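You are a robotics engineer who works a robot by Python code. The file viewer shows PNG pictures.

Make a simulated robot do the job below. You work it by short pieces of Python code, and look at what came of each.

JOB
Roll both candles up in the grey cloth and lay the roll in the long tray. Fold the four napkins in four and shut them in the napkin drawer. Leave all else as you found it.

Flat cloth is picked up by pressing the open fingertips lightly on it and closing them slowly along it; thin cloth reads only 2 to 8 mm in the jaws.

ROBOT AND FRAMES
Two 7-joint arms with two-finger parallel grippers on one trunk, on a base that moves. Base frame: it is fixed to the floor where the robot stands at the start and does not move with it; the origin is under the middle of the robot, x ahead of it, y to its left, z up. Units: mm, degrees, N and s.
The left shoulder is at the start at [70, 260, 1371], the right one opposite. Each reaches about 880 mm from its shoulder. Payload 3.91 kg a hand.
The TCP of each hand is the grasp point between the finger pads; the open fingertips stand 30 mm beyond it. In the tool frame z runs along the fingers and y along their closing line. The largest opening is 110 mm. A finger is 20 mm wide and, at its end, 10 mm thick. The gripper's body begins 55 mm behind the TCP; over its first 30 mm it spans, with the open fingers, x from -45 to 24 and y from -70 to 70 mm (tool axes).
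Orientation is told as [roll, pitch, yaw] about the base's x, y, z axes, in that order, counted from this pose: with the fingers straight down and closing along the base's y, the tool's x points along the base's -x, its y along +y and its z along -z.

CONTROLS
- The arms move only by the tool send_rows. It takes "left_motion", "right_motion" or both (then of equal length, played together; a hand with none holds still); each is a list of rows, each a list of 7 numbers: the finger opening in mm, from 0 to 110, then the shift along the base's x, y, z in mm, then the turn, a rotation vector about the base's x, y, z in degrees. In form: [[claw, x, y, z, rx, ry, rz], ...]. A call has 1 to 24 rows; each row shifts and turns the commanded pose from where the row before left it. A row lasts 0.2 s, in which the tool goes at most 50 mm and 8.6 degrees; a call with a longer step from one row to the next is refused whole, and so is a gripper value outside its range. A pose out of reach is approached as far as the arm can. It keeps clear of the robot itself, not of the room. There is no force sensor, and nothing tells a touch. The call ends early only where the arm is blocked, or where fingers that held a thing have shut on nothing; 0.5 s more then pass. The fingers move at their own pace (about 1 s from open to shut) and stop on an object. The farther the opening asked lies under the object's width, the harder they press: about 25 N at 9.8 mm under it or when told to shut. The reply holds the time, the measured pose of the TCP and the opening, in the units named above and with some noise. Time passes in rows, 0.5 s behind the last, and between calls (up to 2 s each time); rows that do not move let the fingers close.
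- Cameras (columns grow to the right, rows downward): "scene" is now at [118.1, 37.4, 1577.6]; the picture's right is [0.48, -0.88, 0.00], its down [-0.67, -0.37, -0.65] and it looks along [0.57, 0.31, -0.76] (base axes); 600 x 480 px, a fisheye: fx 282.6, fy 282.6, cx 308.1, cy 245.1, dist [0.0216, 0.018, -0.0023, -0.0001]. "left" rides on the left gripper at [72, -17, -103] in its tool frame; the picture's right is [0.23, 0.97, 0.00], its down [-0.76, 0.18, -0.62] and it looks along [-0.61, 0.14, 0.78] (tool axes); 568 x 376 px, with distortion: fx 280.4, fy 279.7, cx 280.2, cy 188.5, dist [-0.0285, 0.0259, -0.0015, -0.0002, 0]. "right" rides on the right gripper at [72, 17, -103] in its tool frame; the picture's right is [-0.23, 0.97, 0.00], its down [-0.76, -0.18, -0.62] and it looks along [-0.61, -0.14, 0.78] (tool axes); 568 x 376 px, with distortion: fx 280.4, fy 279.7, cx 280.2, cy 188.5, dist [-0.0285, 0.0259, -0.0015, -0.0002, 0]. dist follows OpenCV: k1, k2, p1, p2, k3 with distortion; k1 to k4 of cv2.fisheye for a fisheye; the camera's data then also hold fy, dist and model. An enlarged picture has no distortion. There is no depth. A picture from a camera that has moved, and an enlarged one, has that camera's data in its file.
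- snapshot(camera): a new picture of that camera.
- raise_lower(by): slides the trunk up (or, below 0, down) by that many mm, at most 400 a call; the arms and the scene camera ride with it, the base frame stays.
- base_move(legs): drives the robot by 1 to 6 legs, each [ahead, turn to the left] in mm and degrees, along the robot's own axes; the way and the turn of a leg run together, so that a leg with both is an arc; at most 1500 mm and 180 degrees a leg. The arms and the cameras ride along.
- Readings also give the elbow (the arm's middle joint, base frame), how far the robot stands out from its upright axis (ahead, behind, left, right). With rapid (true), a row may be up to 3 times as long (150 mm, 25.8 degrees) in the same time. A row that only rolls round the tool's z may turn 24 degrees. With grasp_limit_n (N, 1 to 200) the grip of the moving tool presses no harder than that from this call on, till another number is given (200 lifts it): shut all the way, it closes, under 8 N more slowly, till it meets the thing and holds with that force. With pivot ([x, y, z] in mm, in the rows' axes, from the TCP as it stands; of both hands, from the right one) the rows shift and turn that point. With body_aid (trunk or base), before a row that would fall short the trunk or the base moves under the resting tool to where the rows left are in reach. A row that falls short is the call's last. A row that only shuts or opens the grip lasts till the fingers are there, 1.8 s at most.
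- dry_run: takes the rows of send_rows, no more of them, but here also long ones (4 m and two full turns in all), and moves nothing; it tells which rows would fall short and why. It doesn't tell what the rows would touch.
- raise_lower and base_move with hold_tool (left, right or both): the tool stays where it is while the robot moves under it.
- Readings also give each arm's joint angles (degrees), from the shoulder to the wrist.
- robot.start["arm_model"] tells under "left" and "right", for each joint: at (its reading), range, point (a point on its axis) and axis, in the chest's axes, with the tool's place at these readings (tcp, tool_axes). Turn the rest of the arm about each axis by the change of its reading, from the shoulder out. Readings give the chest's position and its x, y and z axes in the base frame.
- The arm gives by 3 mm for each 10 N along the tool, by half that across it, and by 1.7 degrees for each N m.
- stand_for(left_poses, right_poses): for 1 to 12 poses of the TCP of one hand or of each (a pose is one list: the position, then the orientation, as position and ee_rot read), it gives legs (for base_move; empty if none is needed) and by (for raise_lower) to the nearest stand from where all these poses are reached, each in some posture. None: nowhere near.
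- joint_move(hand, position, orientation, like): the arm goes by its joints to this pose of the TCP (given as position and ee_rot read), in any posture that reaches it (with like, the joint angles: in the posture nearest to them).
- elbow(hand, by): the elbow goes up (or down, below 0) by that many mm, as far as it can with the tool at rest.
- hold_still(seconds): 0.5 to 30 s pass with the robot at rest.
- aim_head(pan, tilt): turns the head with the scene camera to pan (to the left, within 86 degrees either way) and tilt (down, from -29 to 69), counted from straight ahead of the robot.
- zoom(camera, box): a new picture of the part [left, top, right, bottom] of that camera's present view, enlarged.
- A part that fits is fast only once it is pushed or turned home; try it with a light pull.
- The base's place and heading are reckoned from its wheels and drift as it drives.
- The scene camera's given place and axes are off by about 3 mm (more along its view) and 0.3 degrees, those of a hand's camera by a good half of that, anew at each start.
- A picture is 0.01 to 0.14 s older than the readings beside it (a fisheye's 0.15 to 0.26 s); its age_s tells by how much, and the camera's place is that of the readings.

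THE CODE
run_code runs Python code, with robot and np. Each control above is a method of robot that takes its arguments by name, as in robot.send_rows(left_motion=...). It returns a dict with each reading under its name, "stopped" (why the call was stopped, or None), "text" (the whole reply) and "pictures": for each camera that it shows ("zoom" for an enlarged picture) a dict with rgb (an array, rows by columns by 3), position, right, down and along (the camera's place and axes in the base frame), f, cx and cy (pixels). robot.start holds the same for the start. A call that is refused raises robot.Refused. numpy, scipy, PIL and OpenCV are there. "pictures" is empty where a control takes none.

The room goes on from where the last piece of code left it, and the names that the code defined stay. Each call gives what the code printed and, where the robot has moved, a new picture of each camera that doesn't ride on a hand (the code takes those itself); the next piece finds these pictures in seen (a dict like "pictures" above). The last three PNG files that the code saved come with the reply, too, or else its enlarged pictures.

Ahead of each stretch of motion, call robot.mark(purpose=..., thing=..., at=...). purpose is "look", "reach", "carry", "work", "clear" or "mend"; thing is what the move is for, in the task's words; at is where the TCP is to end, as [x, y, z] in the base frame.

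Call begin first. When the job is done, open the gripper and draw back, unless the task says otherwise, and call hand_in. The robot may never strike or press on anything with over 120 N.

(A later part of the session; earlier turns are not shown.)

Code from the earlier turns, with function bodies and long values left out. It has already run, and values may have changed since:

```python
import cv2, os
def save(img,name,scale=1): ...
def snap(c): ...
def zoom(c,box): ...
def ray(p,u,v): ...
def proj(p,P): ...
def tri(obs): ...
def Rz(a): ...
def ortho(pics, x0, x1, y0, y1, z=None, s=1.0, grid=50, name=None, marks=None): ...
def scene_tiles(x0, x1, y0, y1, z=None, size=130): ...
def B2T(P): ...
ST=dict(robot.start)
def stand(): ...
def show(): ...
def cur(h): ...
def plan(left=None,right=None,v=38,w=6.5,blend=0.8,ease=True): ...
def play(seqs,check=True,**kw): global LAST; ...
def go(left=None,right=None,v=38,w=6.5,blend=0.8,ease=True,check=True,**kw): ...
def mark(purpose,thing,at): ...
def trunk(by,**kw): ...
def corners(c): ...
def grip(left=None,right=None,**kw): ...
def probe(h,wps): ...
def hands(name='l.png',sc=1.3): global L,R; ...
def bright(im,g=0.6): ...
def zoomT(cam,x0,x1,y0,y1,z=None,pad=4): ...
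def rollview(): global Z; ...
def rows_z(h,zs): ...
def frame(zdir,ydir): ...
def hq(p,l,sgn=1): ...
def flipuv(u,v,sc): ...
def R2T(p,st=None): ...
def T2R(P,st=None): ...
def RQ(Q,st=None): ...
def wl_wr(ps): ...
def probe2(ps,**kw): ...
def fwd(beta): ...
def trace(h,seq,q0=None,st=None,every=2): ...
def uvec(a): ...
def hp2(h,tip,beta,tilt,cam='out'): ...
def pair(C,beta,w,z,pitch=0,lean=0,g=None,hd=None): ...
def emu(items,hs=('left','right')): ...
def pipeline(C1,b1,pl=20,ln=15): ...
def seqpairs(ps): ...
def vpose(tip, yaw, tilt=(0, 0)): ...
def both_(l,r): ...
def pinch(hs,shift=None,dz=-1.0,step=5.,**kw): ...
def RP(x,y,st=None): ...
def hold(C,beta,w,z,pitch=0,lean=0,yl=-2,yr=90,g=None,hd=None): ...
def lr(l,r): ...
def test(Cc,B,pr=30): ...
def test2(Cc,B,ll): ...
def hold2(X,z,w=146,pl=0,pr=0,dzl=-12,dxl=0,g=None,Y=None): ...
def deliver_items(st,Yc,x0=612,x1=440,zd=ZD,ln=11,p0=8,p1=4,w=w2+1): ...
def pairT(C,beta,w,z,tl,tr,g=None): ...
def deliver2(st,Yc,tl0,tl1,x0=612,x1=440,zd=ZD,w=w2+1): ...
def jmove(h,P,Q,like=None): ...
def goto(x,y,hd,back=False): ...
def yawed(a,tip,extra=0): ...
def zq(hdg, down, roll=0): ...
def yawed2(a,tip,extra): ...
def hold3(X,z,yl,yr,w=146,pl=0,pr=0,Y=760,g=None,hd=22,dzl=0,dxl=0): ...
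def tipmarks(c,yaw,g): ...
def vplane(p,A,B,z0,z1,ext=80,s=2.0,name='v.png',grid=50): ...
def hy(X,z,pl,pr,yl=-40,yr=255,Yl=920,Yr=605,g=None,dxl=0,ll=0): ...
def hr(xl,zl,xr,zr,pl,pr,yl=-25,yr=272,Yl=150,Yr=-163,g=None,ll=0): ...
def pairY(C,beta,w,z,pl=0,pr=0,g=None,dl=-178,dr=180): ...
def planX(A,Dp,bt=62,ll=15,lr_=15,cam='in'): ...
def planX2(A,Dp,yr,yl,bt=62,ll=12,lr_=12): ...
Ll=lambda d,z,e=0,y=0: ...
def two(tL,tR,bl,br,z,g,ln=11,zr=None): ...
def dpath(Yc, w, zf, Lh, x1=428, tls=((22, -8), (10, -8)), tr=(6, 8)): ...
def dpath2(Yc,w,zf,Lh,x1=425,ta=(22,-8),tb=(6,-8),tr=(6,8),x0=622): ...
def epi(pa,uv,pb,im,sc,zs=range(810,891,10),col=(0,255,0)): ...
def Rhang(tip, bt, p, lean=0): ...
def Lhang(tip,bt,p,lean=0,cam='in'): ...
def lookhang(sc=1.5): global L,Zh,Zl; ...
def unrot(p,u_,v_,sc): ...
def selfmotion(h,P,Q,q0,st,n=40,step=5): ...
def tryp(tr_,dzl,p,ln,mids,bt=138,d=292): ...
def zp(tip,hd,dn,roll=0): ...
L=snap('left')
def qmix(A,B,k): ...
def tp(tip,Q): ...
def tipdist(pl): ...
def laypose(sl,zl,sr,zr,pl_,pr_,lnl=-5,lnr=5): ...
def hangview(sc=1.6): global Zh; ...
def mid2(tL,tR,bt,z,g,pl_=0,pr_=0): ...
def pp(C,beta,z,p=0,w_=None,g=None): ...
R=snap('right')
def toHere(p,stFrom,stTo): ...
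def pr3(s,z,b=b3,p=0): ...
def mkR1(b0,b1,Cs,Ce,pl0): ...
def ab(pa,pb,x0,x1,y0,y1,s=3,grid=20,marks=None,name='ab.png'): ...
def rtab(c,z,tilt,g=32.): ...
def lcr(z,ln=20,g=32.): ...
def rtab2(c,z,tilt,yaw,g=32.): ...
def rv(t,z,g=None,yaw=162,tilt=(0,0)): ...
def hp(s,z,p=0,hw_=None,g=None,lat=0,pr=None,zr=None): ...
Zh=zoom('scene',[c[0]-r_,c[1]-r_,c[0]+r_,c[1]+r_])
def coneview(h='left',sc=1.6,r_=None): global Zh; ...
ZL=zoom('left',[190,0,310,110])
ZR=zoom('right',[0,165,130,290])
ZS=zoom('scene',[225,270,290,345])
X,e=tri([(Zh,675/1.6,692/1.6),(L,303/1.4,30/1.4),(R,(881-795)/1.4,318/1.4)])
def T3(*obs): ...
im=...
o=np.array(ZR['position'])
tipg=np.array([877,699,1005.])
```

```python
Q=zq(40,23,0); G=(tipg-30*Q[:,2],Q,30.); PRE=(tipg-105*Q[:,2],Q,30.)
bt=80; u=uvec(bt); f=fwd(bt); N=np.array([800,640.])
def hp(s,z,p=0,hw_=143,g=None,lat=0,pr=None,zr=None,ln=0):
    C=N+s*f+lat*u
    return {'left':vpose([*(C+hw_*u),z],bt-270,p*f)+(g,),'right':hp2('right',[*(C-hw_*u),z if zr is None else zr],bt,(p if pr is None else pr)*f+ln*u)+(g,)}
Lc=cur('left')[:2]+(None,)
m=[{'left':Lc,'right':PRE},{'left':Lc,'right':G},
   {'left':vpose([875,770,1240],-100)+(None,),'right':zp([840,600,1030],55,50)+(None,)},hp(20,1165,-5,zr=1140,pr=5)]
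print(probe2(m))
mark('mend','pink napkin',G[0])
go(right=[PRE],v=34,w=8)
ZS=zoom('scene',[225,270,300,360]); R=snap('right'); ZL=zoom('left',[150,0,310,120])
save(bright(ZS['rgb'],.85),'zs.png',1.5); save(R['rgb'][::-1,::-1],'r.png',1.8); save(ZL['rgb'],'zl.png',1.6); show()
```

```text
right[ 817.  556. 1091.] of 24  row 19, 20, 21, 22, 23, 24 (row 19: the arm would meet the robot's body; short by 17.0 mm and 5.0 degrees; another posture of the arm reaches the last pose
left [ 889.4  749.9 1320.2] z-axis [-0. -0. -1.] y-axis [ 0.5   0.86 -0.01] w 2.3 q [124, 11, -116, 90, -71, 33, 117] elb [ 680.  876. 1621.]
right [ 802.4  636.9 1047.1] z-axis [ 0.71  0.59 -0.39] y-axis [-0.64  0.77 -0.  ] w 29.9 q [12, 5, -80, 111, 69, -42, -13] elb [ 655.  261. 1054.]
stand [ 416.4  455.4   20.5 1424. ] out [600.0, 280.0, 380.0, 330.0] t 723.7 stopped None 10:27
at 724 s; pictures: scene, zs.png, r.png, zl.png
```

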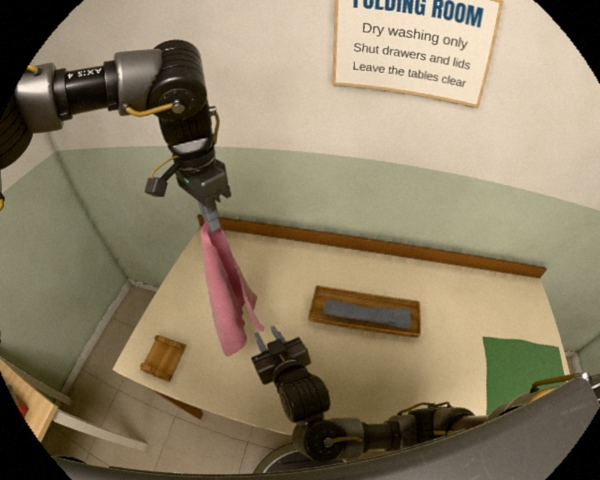

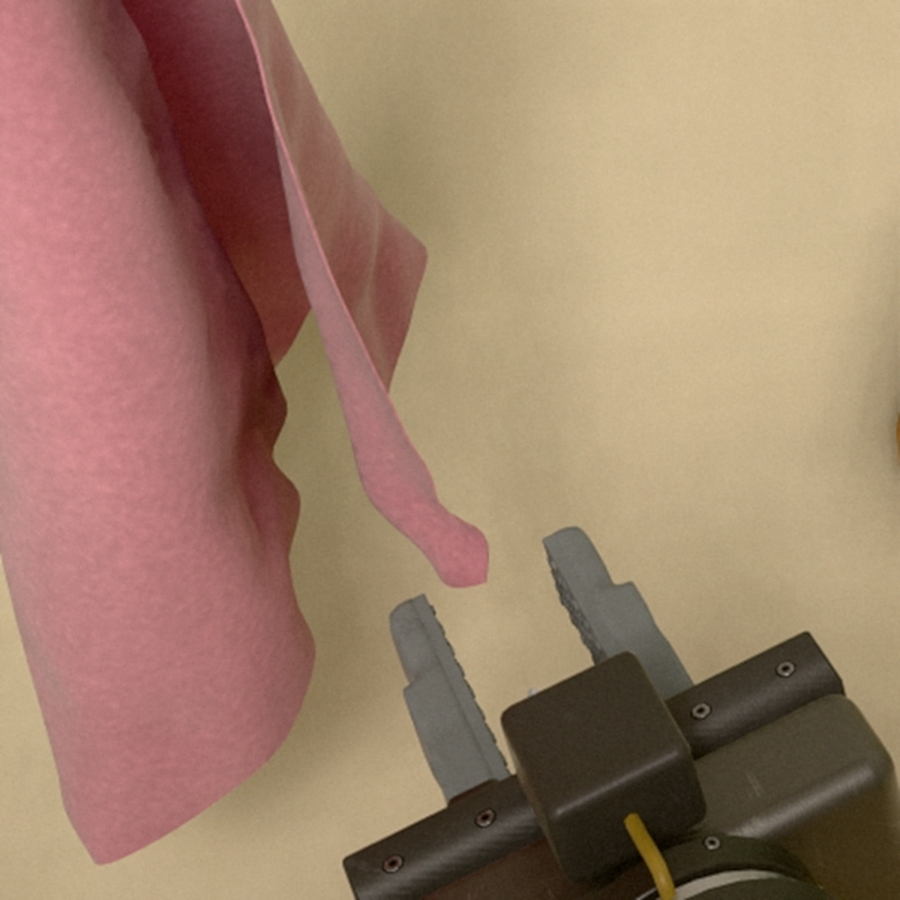

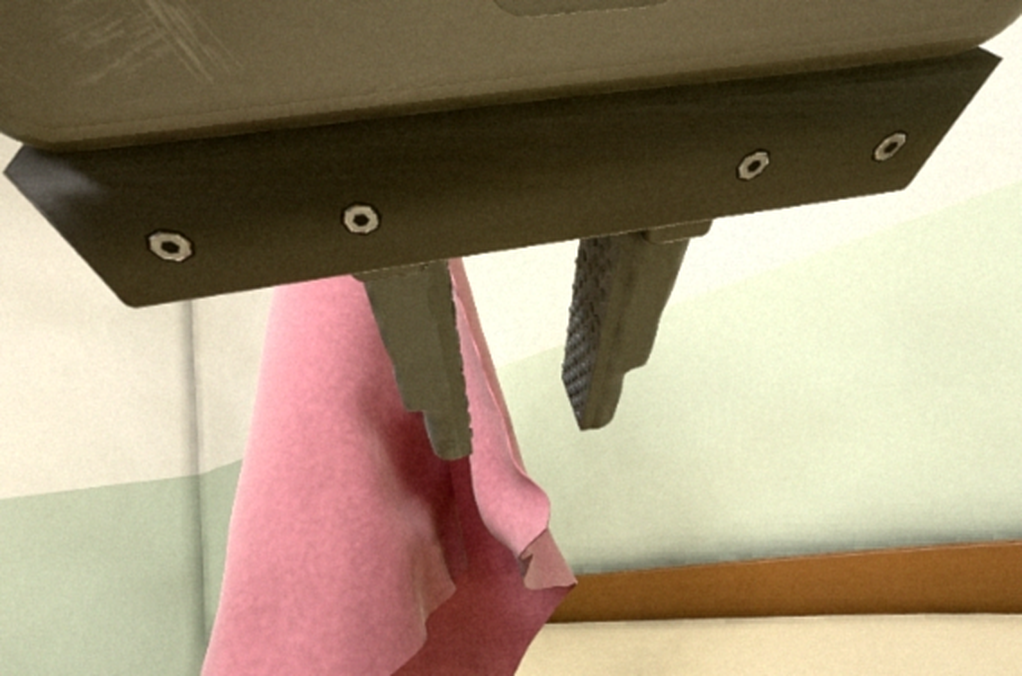

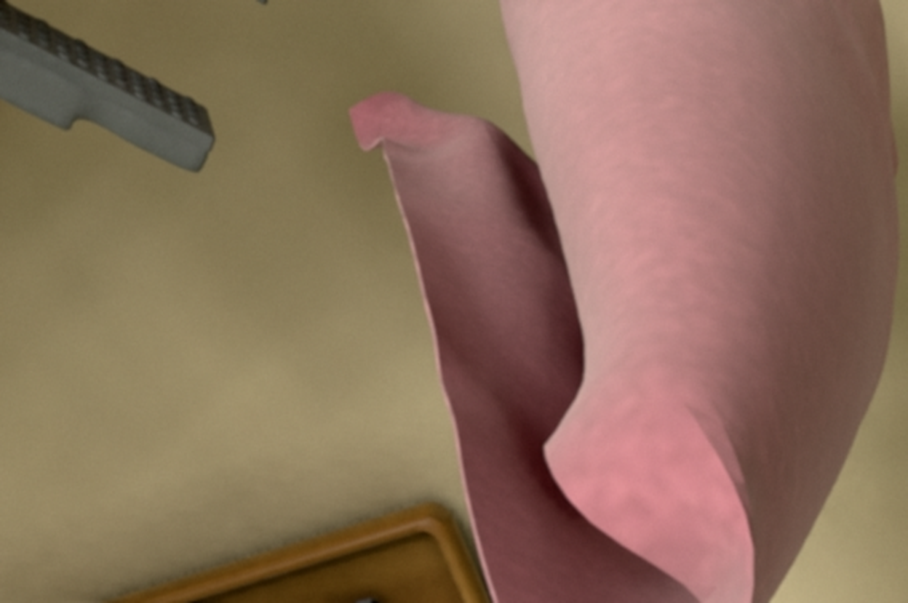

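```python
tipg=np.array([875,701.5,1006.]); Q=zq(40,23,0); G=(tipg-30*Q[:,2],Q,34.)
for mid in (zp([880,540,1020],55,28),zp([860,520,1010],65,30),zp([900,520,1020],60,35),zp([850,500,1020],75,35)):
  for N_,bt_ in (((800,640),80),((850,620),90),((860,600),100)):
    bt=bt_; u=uvec(bt); f=fwd(bt); N=np.array(N_,float)
    e=hp(20,1165,0,zr=1140,pr=0,ln=5)
    print(mid[0].round(),N_,bt,probe('right',[G,mid+(None,),e['right']])[:150])
```

```text
[ 865.  518. 1034.] (800, 640) 80 OK
[ 865.  518. 1034.] (850, 620) 90 OK
[ 865.  518. 1034.] (860, 600) 100 OK
[ 849.  496. 1025.] (800, 640) 80 OK
[ 849.  496. 1025.] (850, 620) 90 OK
[ 849.  496. 1025.] (860, 600) 100 OK
[ 888.  499. 1037.] (800, 640) 80 OK
[ 888.  499. 1037.] (850, 620) 90 OK
[ 888.  499. 1037.] (860, 600) 100 OK
[ 844.  476. 1037.] (800, 640) 80 OK
[ 844.  476. 1037.] (850, 620) 90 OK
[ 844.  476. 1037.] (860, 600) 100 OK
at 724 s; pictures: scene
```

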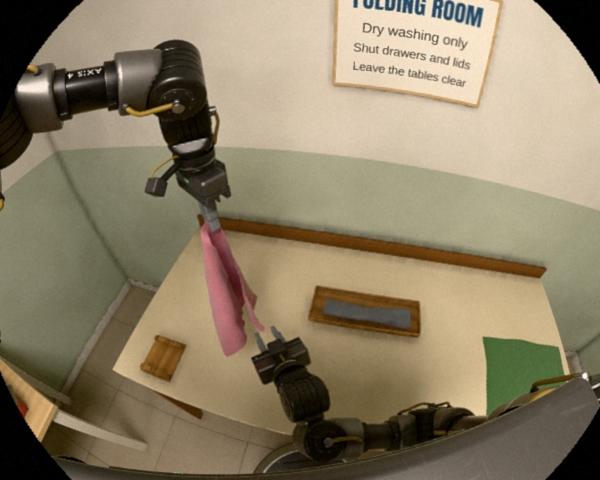

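```python
mark('mend','pink napkin',G[0])
go(right=[G],v=22)
ZS=zoom('scene',[225,270,300,360]); R=snap('right'); ZL=zoom('left',[150,0,310,120])
save(bright(ZS['rgb'],.85),'zs.png',1.5); save(R['rgb'][::-1,::-1],'r.png',1.8); save(ZL['rgb'],'zl.png',1.6)
```

```text
at 725 s; pictures: scene, zs.png, r.png, zl.png
```

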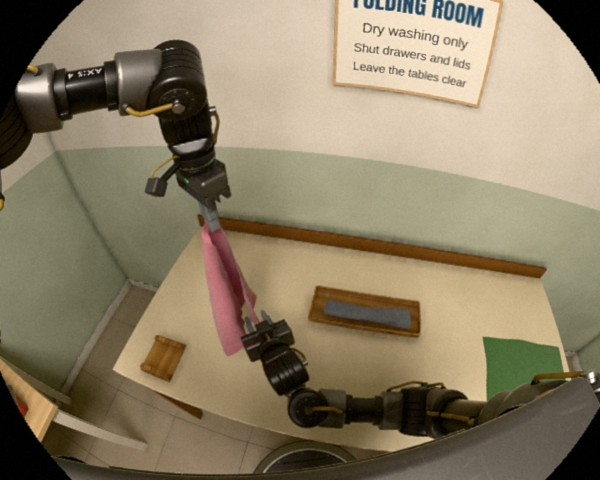

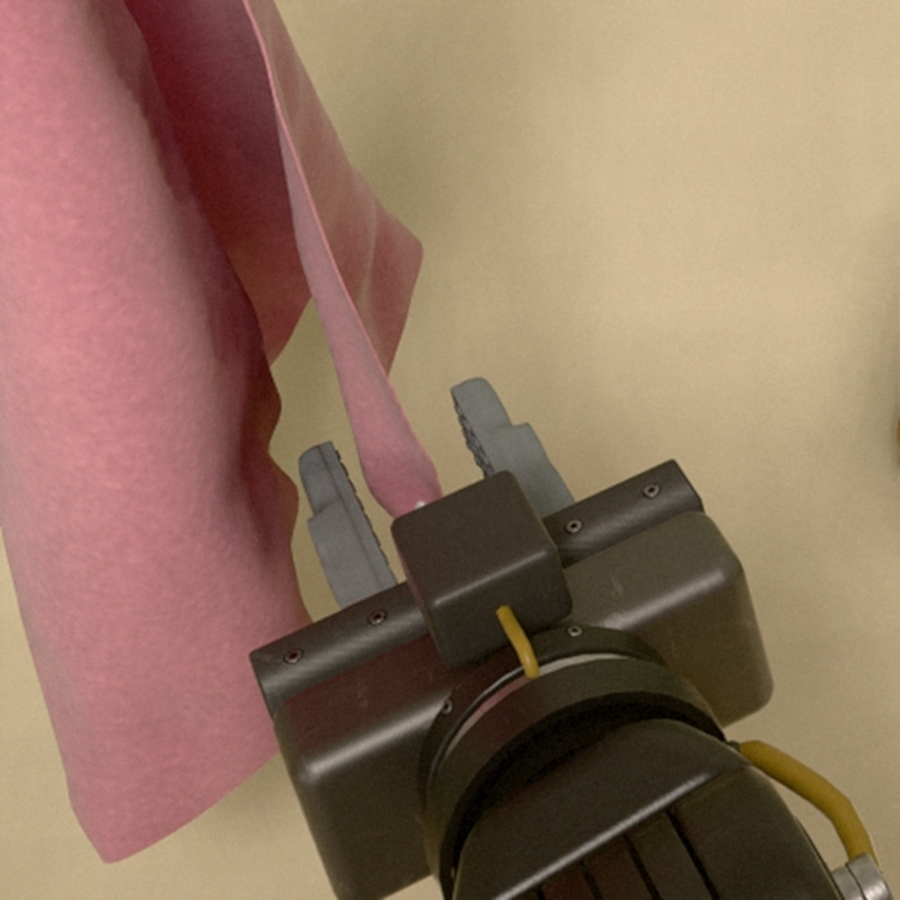

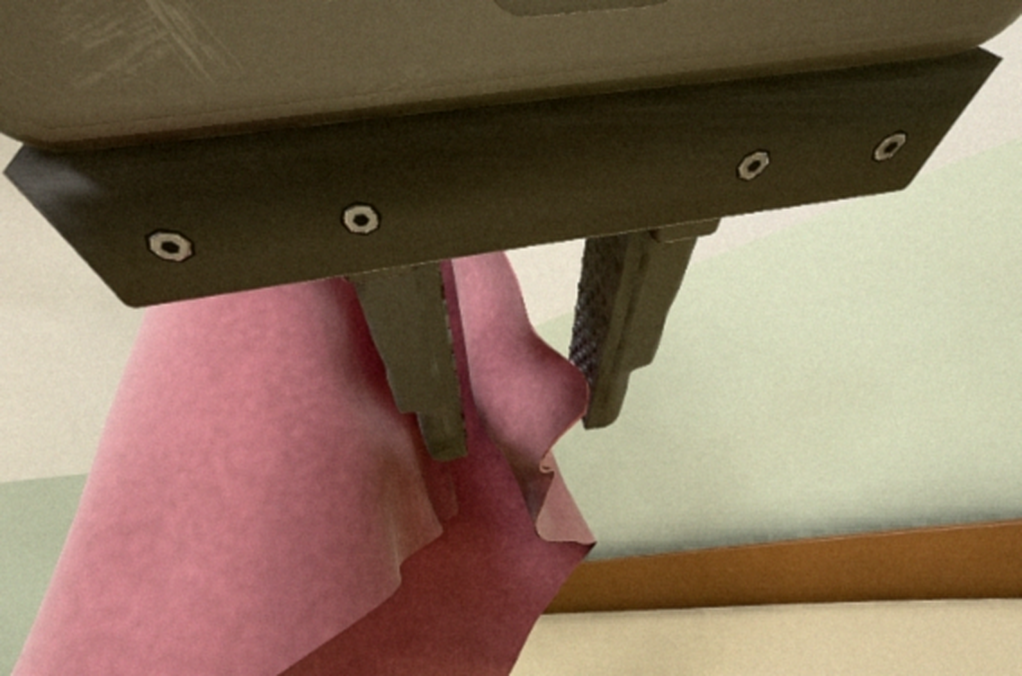

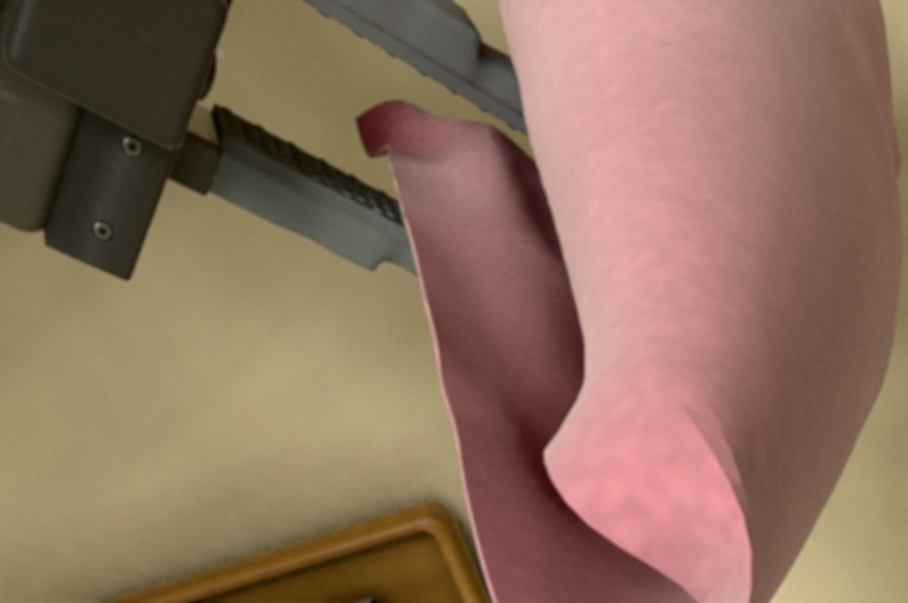

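```python
grip(right=0.); print(ST['right_gripper_width'])
bt=80; u=uvec(bt); f=fwd(bt); N=np.array([800,640.])
m=[{'left':vpose([872,745,1175],-110)+(None,),'right':zp([870,535,1020],58,28)+(None,)},hp(-10,1165,-5,hw_=142,zr=1143,pr=0,ln=5)]
print(probe2(m)); pl=plan(**wl_wr(m),v=30); print(tipdist(pl))
```

```text
1.8
OK
[285, 277, 271, 265, 260, 257, 254, 253, 252, 253, 254, 257, 259, 259, 258, 257, 257, 258, 259, 262, 264, 268, 272, 277, 282, 285]
at 726 s; pictures: scene
```

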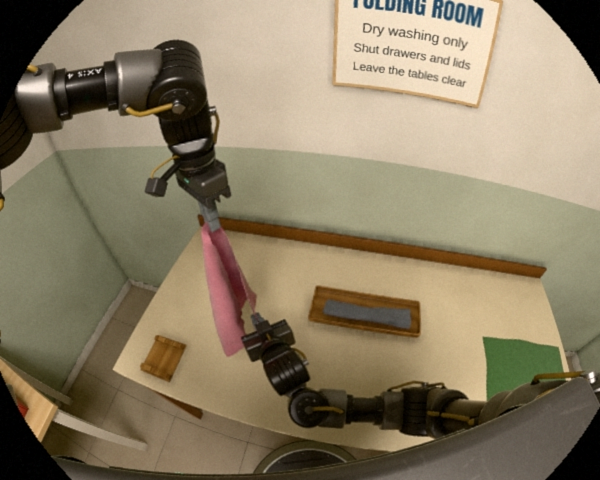

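```python
mark('mend','pink napkin',m[-1]['right'][0])
play(pl)
hangview(); hands('l.png',1.4); show()
```

```text
left [ 817.5  780.5 1195.1] z-axis [-0.09  0.01 -1.  ] y-axis [-0.18 -0.98  0.01] w 2.3 q [117, 16, -127, 108, -58, 21, -34] elb [ 681.  919. 1575.]
right [ 764.7  498.7 1174.2] z-axis [ 0.02  0.08 -1.  ] y-axis [-0.98  0.18 -0.  ] w 1.8 q [105, 9, -104, 138, -69, -3, 157] elb [ 927.  331. 1516.]
stand [ 416.8  455.    20.5 1423.3] out [600.0, 280.0, 420.0, 370.0] t 732.5 stopped None 10:29
at 734 s; pictures: scene, zs.png, v.png, l.png
```

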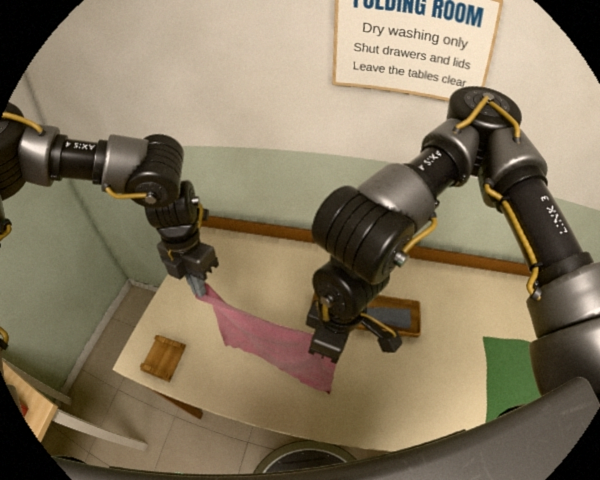

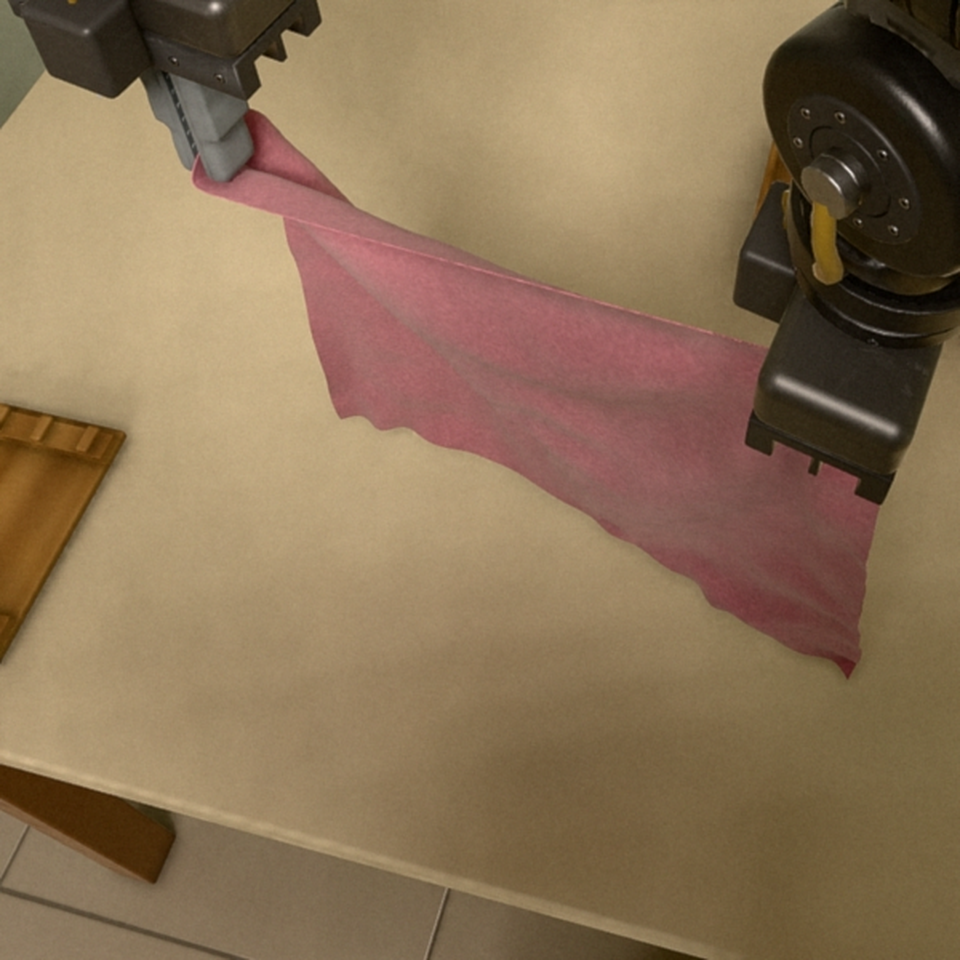

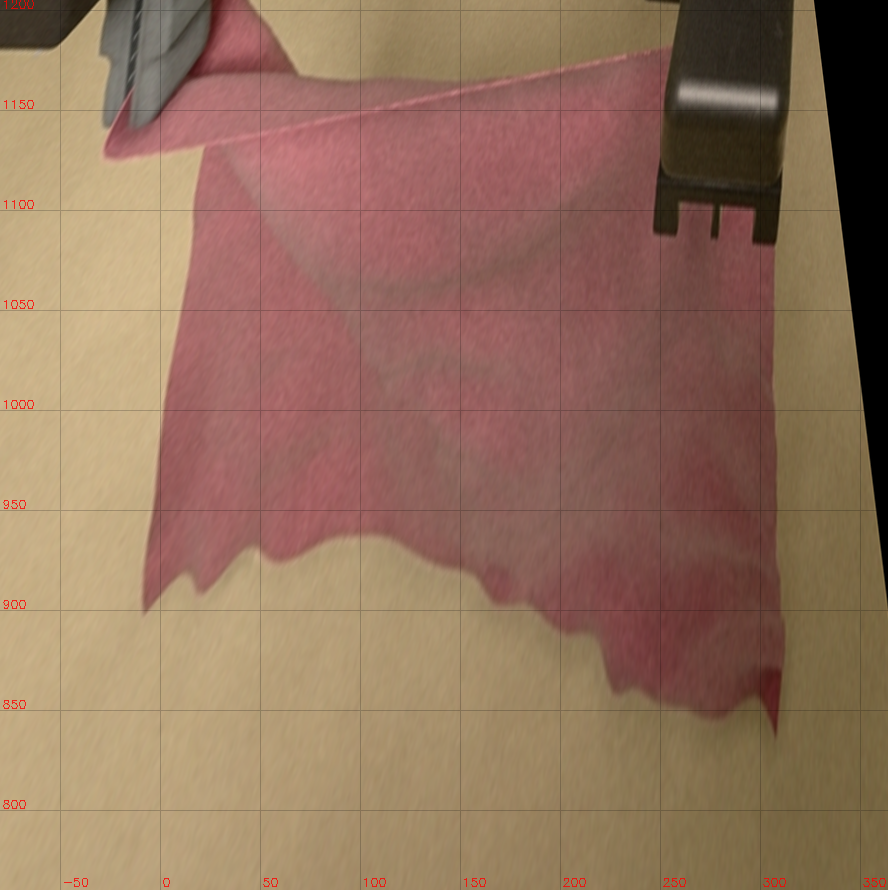

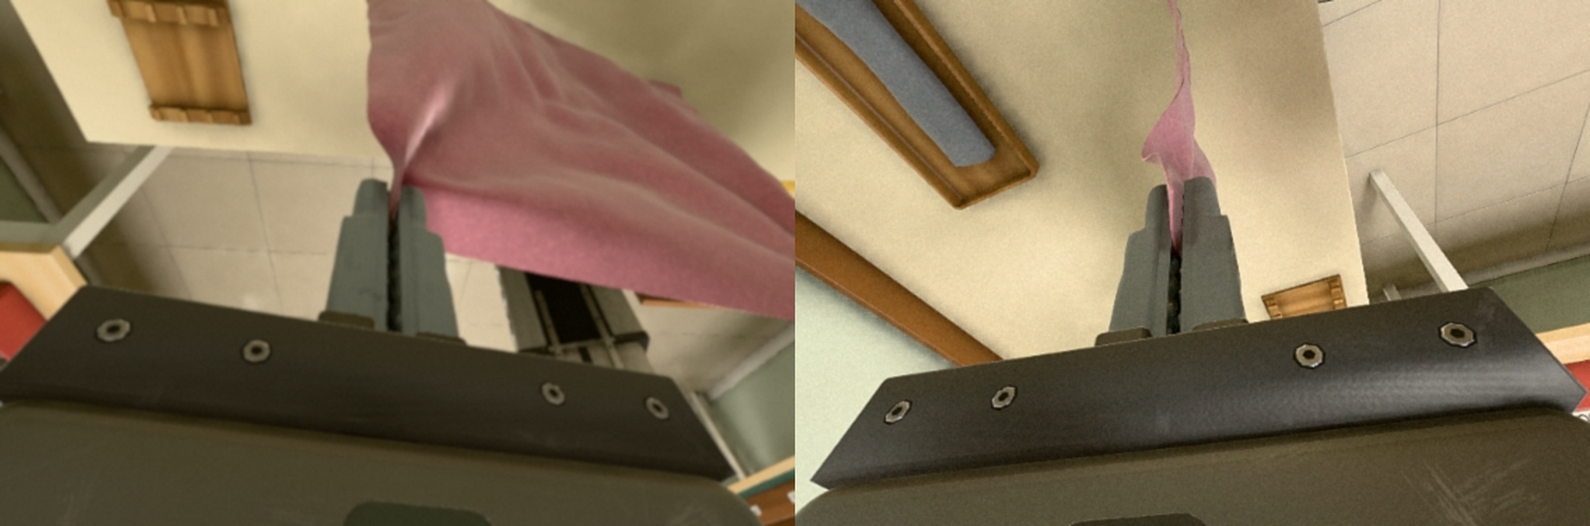

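```python
def hq2(s,zr,pl_,pr_,dz=14,ds=0,hw_=142,lat=0,g=None):
    C=N+s*f+lat*u
    return {'left':vpose([*(C+hw_*u+ds*f),zr+dz],bt-270,pl_*f)+(g,),'right':hp2('right',[*(C-hw_*u),zr],bt,pr_*f+3*u)+(g,)}
A=[hq2(-5,1122,-30,-8,ds=-10),hq2(55,1085,-30,-10,ds=-8),hq2(150,990,-25,-10,ds=-5),hq2(200,938,-15,-5,ds=-5)]
B=[hq2(165,922,-10,10,ds=-10),hq2(105,880,-5,25,dz=10,ds=-18),hq2(78,836,0,32,dz=2,ds=-22)]
Cc=[hq2(64,811,0,35,dz=-6,ds=-25)]
print(probe2(A)); print(probe2(A+B+Cc)); print(tipdist(plan(**wl_wr(A+B+Cc),v=26)))
```

```text
left[ 893.  768. 1117.] of 13 row 7, 8, 9, 10, 11 (row 7: joint 3, 5 at its end (1 is at the shoulder); short by 10.0 mm and 0.0 degrees; the last pose is in reach with the trunk moved by -150.0 mm
left[ 900.  767. 1111.] of 20 row 7, 8, 9, 10 (row 7: joint 3, 5 at its end (1 is at the shoulder); short by 20.0 mm and 0.0 degrees; another posture of the arm reaches the last pose
[285, 285, 285, 285, 285, 284, 284, 284, 284, 284, 284, 284, 284, 284, 284, 284, 284, 285, 285, 285, 285, 285, 285, 285, 285]
at 734 s; pictures: scene
```

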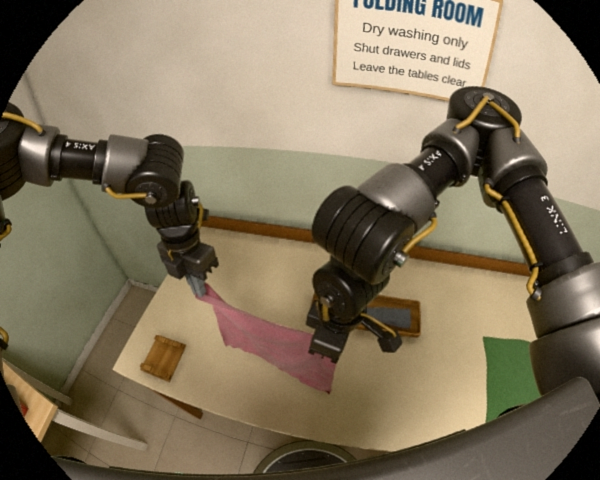

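```python
for pp_ in ((-15,-12,-5,0),(-10,-5,0,5),(-5,0,5,8)):
    A=[hq2(-5,1122,pp_[0],-5,ds=-18,dz=6),hq2(55,1085,pp_[1],-5,ds=-16,dz=6),hq2(150,990,pp_[2],-5,ds=-14,dz=6),hq2(200,938,pp_[3],0,ds=-14,dz=6)]
    B=[hq2(165,922,pp_[3],10,ds=-16,dz=4),hq2(105,880,0,25,dz=4,ds=-20),hq2(78,836,0,32,dz=0,ds=-22)]
    r=probe2(A+B+Cc); print(pp_,r)
    if r=='OK': break
mark('work','pink napkin',A[-1]['right'][0])
if r=='OK':
    go(**wl_wr(A),v=26)
    T=scene_tiles(740,1020,420,860); ortho(T,700,1050,400,880,s=2,name='o.png'); hands('l.png',1.4); show()
```

```text
(-15, -12, -5, 0) OK
DRY: left hand would fall short: row 14 (row 14: joint 3 at its end (1 is at the shoulder); short by 8.0 mm and 1.0 degrees; another posture of the arm reaches the last pose; with body_aid the robot looks for a place from which the rows are in reach)
Traceback (most recent call last):
  File "code268", line 8, in <module>
    go(**wl_wr(A),v=26)
    ~~^^^^^^^^^^^^^^^^^
  File "code10", line 66, in go
    return play(plan(left,right,v,w,blend,ease),check=check,**kw)
  File "code10", line 53, in play
    if 'fall short' in t and 'body_aid' not in kw: print('DRY:',t); raise RuntimeError('out of reach')
                                                                    ^^^^^^^^^^^^^^^^^^^^^^^^^^^^^^^^^^
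RuntimeError: out of reach
at 734 s; pictures: scene
```

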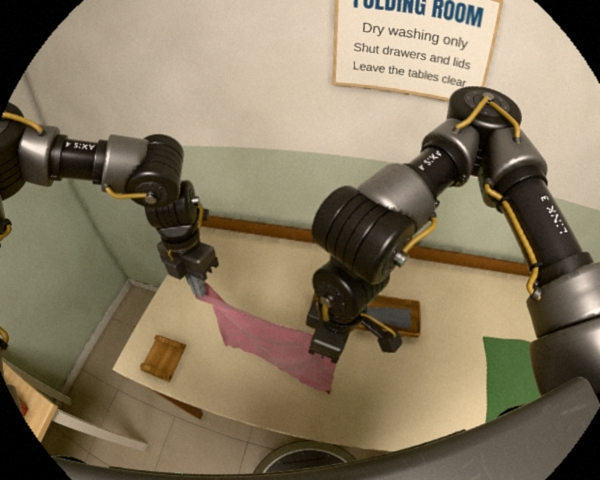

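```python
pp_=(-10,-5,2,10)
A=[hq2(-5,1122,pp_[0],-5,ds=-18,dz=6),hq2(55,1085,pp_[1],-5,ds=-16,dz=6),hq2(150,990,pp_[2],-2,ds=-14,dz=6),hq2(198,938,pp_[3],5,ds=-14,dz=6)]
B=[hq2(165,922,8,10,ds=-16,dz=4),hq2(105,880,3,25,dz=4,ds=-20),hq2(78,836,0,32,dz=0,ds=-22)]
print(probe2(A),probe2(A+B+Cc))
go(**wl_wr(A),v=26)
T=scene_tiles(740,1020,420,860); ortho(T,700,1050,400,880,s=2,name='o.png'); hands('l.png',1.4); show()
```

```text
OK OK
left [1000.5  748.5  974.1] z-axis [ 0.17 -0.04 -0.98] y-axis [-0.17 -0.99  0.01] w 2.3 q [82, -2, -128, 49, -46, 12, -58] elb [ 754.  814. 1352.]
right [966.8 464.6 968.9] z-axis [ 0.1   0.04 -0.99] y-axis [-0.98  0.17 -0.09] w 1.8 q [84, 20, -122, 91, -54, -12, 101] elb [ 946.  261. 1366.]
stand [ 416.3  455.3   20.5 1423.3] out [730.0, 280.0, 330.0, 440.0] t 737.3 stopped None 10:30
at 738 s; pictures: scene, o.png, l.png
```

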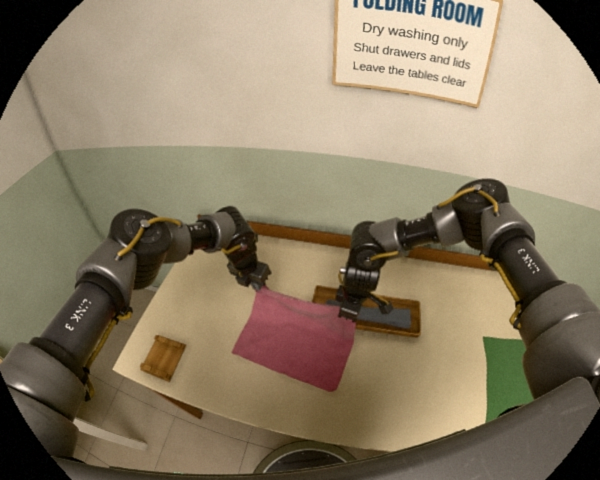

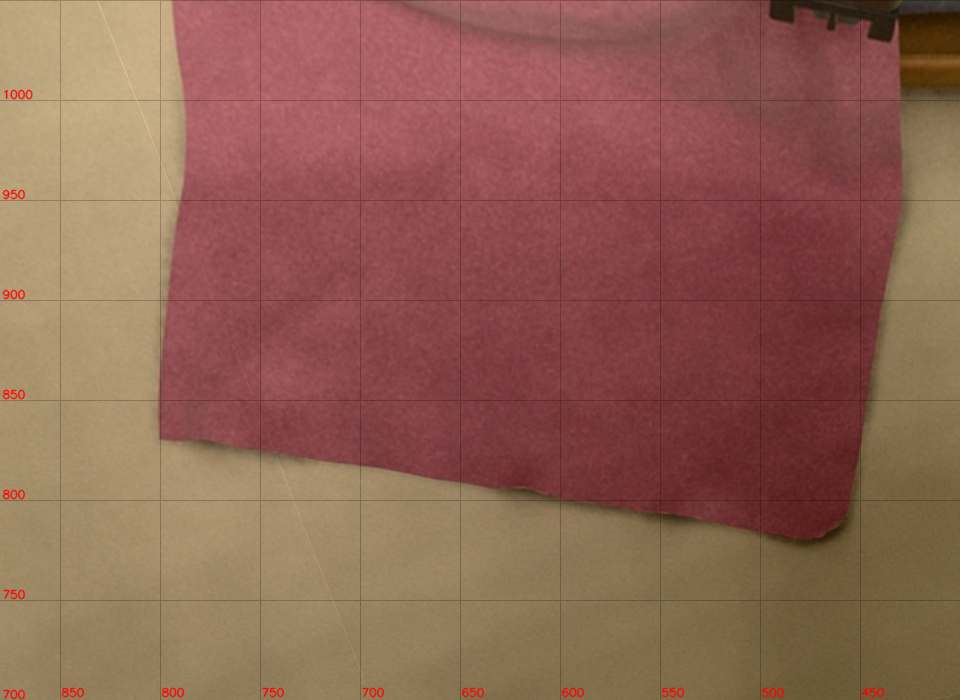

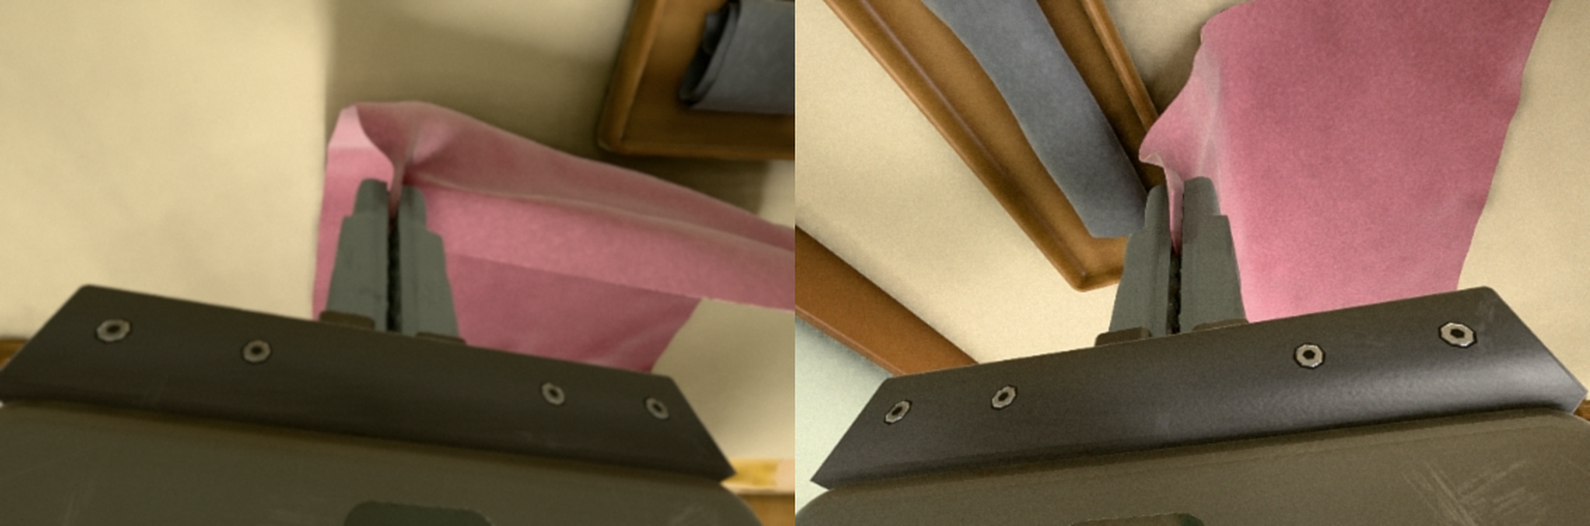

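```python
B=[hq2(165,922,8,10,ds=-18,dz=6,lat=-6),hq2(102,880,3,25,dz=8,ds=-26,lat=-13),hq2(68,832,0,32,dz=0,ds=-32,lat=-16)]
Cc=[hq2(57,811,0,35,dz=-6,ds=-30,lat=-16)]
print(probe2(B+Cc))
mark('work','pink napkin',Cc[-1]['right'][0])
go(**wl_wr(B),v=22)
T=scene_tiles(740,1020,420,860); ortho(T,700,1050,400,880,s=2,name='o.png'); hands('l.png',1.4); show()
```

```text
OK
left [856.9 757.6 862. ] z-axis [-0. -0. -1.] y-axis [-0.17 -0.98  0.  ] w 2.3 q [70, 7, -123, 65, -50, -4, -58] elb [ 713.  865. 1279.]
right [823.3 473.7 857.9] z-axis [ 0.53 -0.04 -0.85] y-axis [-0.84  0.15 -0.53] w 1.8 q [60, -3, -131, 91, -78, -56, 143] elb [ 856.  383. 1220.]
stand [ 417.1  454.6   20.5 1423.7] out [620.0, 280.0, 360.0, 330.0] t 740.5 stopped None 10:30
at 741 s; pictures: scene, o.png, l.png
```

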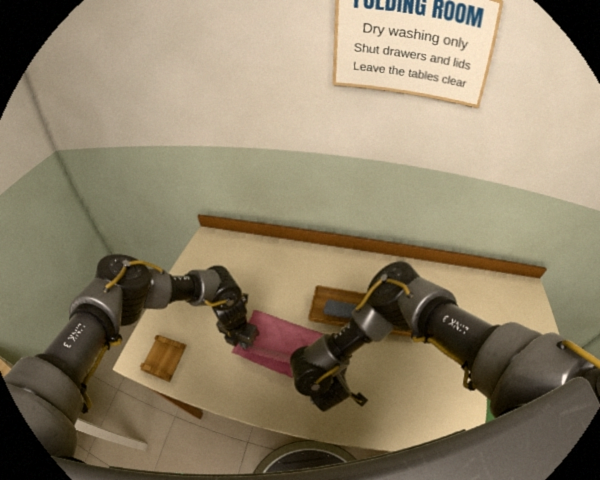

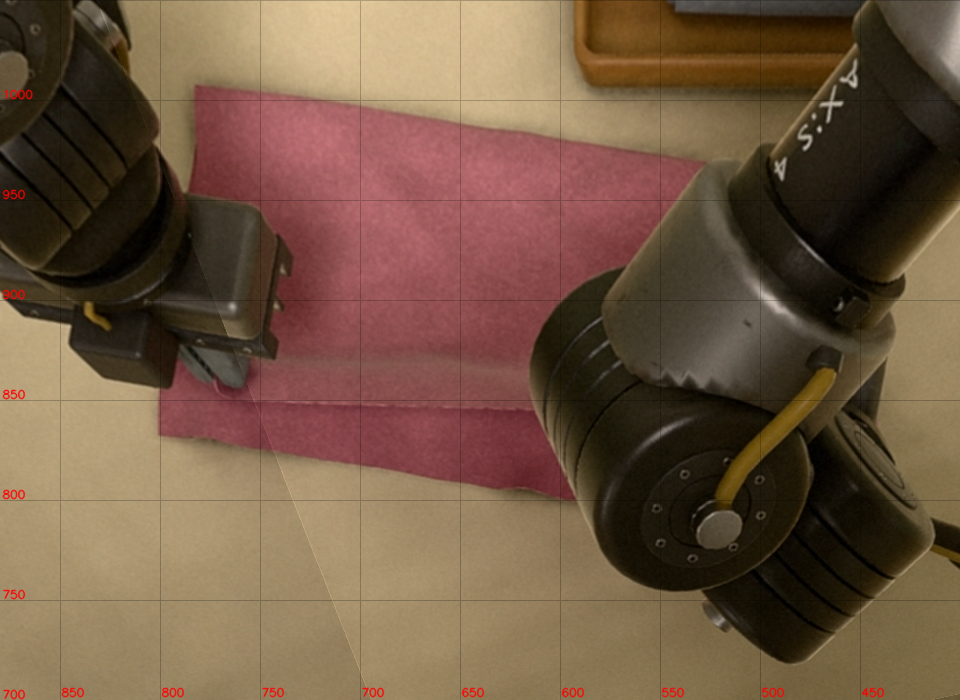

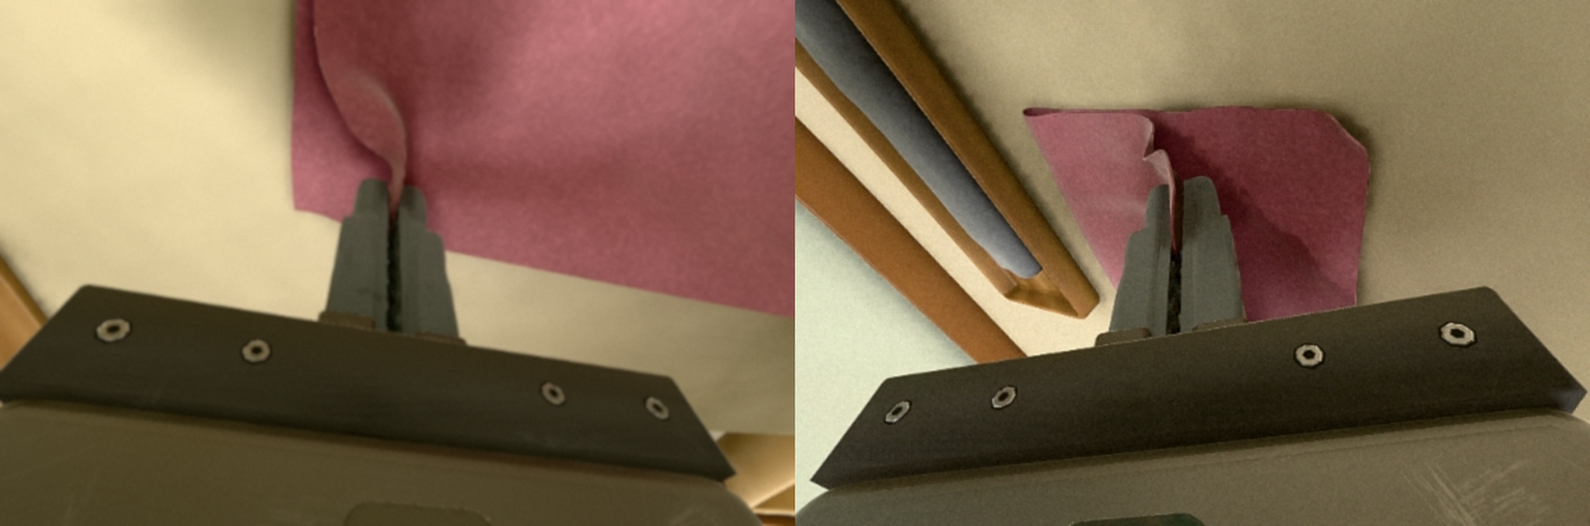

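```python
Cc=[hq2(56,811,0,40,dz=-5,ds=-30,lat=-16)]
go(**wl_wr(Cc),v=12)
mark('clear','pink napkin',Cc[-1]['right'][0]+[-40,0,60])
grip(left=14.,right=12.)
Pl,Ql,_=cur('left'); Pr,Qr,_=cur('right')
u1={'left':(Pl+[0,0,26],Ql,16.),'right':(Pr+np.r_[-34*f,14],Qr,14.)}
u2={'left':(Pl+[0,0,70],Ql,30.),'right':(Pr+np.r_[-42*f,70],Qr,30.)}
print(probe2([u1,u2]))
go(**wl_wr([u1,u2]),v=24)
T=scene_tiles(740,1020,420,860); ortho(T,700,1050,400,880,s=2,name='o.png'); hands('l.png',1.4)
ab([L],[R],740,1030,410,830,s=1.8,grid=50); show()
```

```text
right[777. 482. 860.] of 4  row 2, 3, 4 (row 2: joint 3, 5 at its end (1 is at the shoulder); short by 28.0 mm and 0.0 degrees; another posture of the arm reaches the last pose
DRY: right hand would fall short: row 2, 3, 4, 5 (row 2: joint 3, 5 at its end (1 is at the shoulder); short by 20.0 mm and 0.0 degrees; another posture of the arm reaches the last pose; with body_aid the robot looks for a place from which the rows are in reach)
Traceback (most recent call last):
  File "code271", line 9, in <module>
    go(**wl_wr([u1,u2]),v=24)
    ~~^^^^^^^^^^^^^^^^^^^^^^^
  File "code10", line 66, in go
    return play(plan(left,right,v,w,blend,ease),check=check,**kw)
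  File "code10", line 53, in play
    if 'fall short' in t and 'body_aid' not in kw: print('DRY:',t); raise RuntimeError('out of reach')
                                                                    ^^^^^^^^^^^^^^^^^^^^^^^^^^^^^^^^^^
RuntimeError: out of reach
at 743 s; pictures: scene
```

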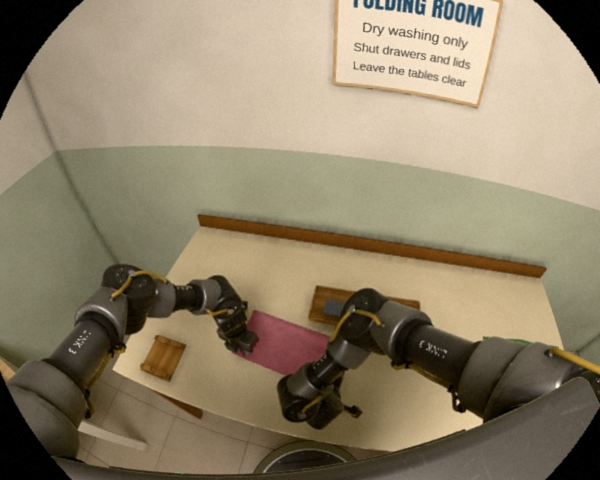

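```python
def SL(s,lat): return N+s*f+lat*u
u1={'left':(Pl+[0,0,26],Ql,16.),'right':hq2(24,826,0,20,lat=-16)['right'][:2]+(14.,)}
u2={'left':(Pl+[0,0,70],Ql,24.),'right':hq2(20,885,0,8,lat=-16)['right'][:2]+(24.,)}
tL2=SL(8,-10); tR2=SL(164,-10); print(tL2,tR2)
def two2(tL,tR,b,zl,zr,gl,gr,lnl=0,lnr=16):
    return {'left':hp2('left',[*tL,zl],b,-lnl*uvec(b))+(gl,),'right':hp2('right',[*tR,zr],b,lnr*uvec(b))+(gr,)}
hi=two2(tL2,tR2,171,965,965,36.,36.,4,11)
print(probe2([u1,u2])); print(probe2([u1,u2,hi]))
st=stand(); stL=(st[0],st[1],st[2],st[3]-110)
print(emu([(st,u1),(st,u2),(st,hi),(stL,two2(tL2,tR2,171,855,855,36.,36.,4,11)),(stL,two2(tL2,tR2,171,801,801,36.,36.,4,11))]))
```

```text
[806.14 628.76] [959.77 601.67]
OK
left[805. 631. 993.] of 24 row 23, 24 (row 23: joint 3, 7 at its end (1 is at the shoulder); short by 11.0 mm and 14.0 degrees; another posture of the arm reaches the last pose
left hand would fall short: row 3, 4, 5 (row 3: joint 3, 7 at its end (1 is at the shoulder); short by 14.0 mm and 18.0 degrees; another posture of the arm reaches the last pose
at 743 s; pictures: scene
```

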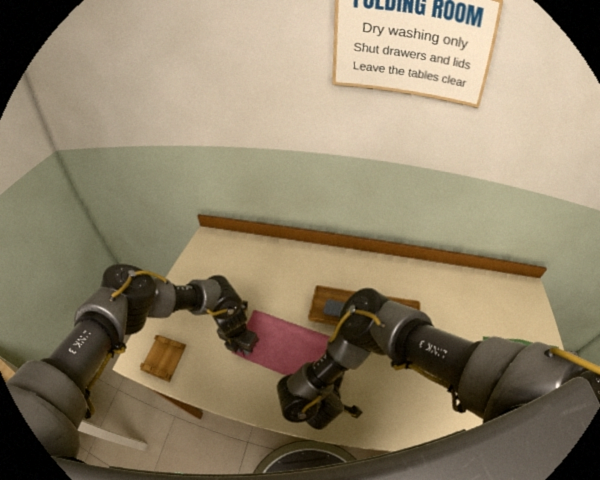

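```python
u2={'left':vpose([*(SL(24,110)),875],-175)+(24.,),'right':hq2(20,885,0,8,lat=-16)['right'][:2]+(24.,)}
u3={'left':vpose([*(SL(15,60)),930],-95)+(30.,),'right':vpose([*(SL(100,-105)),935],125)+(30.,)}
print(probe2([u1,u2,u3,hi],w=8.4))
print(emu([(st,u1),(st,u2),(st,u3),(st,hi),(stL,two2(tL2,tR2,171,855,855,36.,36.,4,11)),(stL,two2(tL2,tR2,171,801,801,36.,36.,4,11))]))
mark('reach','pink napkin',two2(tL2,tR2,171,801,801,36.,36.,4,11)['left'][0])
go(**wl_wr([u1,u2,u3,hi]),v=34,w=8.4)
T=scene_tiles(740,1020,420,860); ortho(T,700,1050,400,880,s=2,name='o.png')
trunk(-110)
hands('l.png',1.4)
mk=tipmarks(tL2,171,36)+tipmarks(tR2,171,36)
ab([L],[R],760,1020,480,760,s=2.6,grid=20,marks=mk); show()
```

```text
OK
every row is in reach
left [803.4 630.  885.7] z-axis [ 0.07 -0.01 -1.  ] y-axis [0.16 0.99 0.  ] w 35.8 q [77, 5, -107, 99, -72, -19, 154] elb [ 737.  851. 1219.]
right [965.2 600.3 886.7] z-axis [-0.19  0.03 -0.98] y-axis [-0.16 -0.99 -0.  ] w 35.8 q [86, -3, -128, 58, -54, 26, 7] elb [ 908.  406. 1268.]
stand [ 416.4  454.9   20.5 1314. ] out [660.0, 280.0, 330.0, 320.0] t 751.5 stopped None 10:32
at 751 s; pictures: scene, o.png, l.png, ab.png
```

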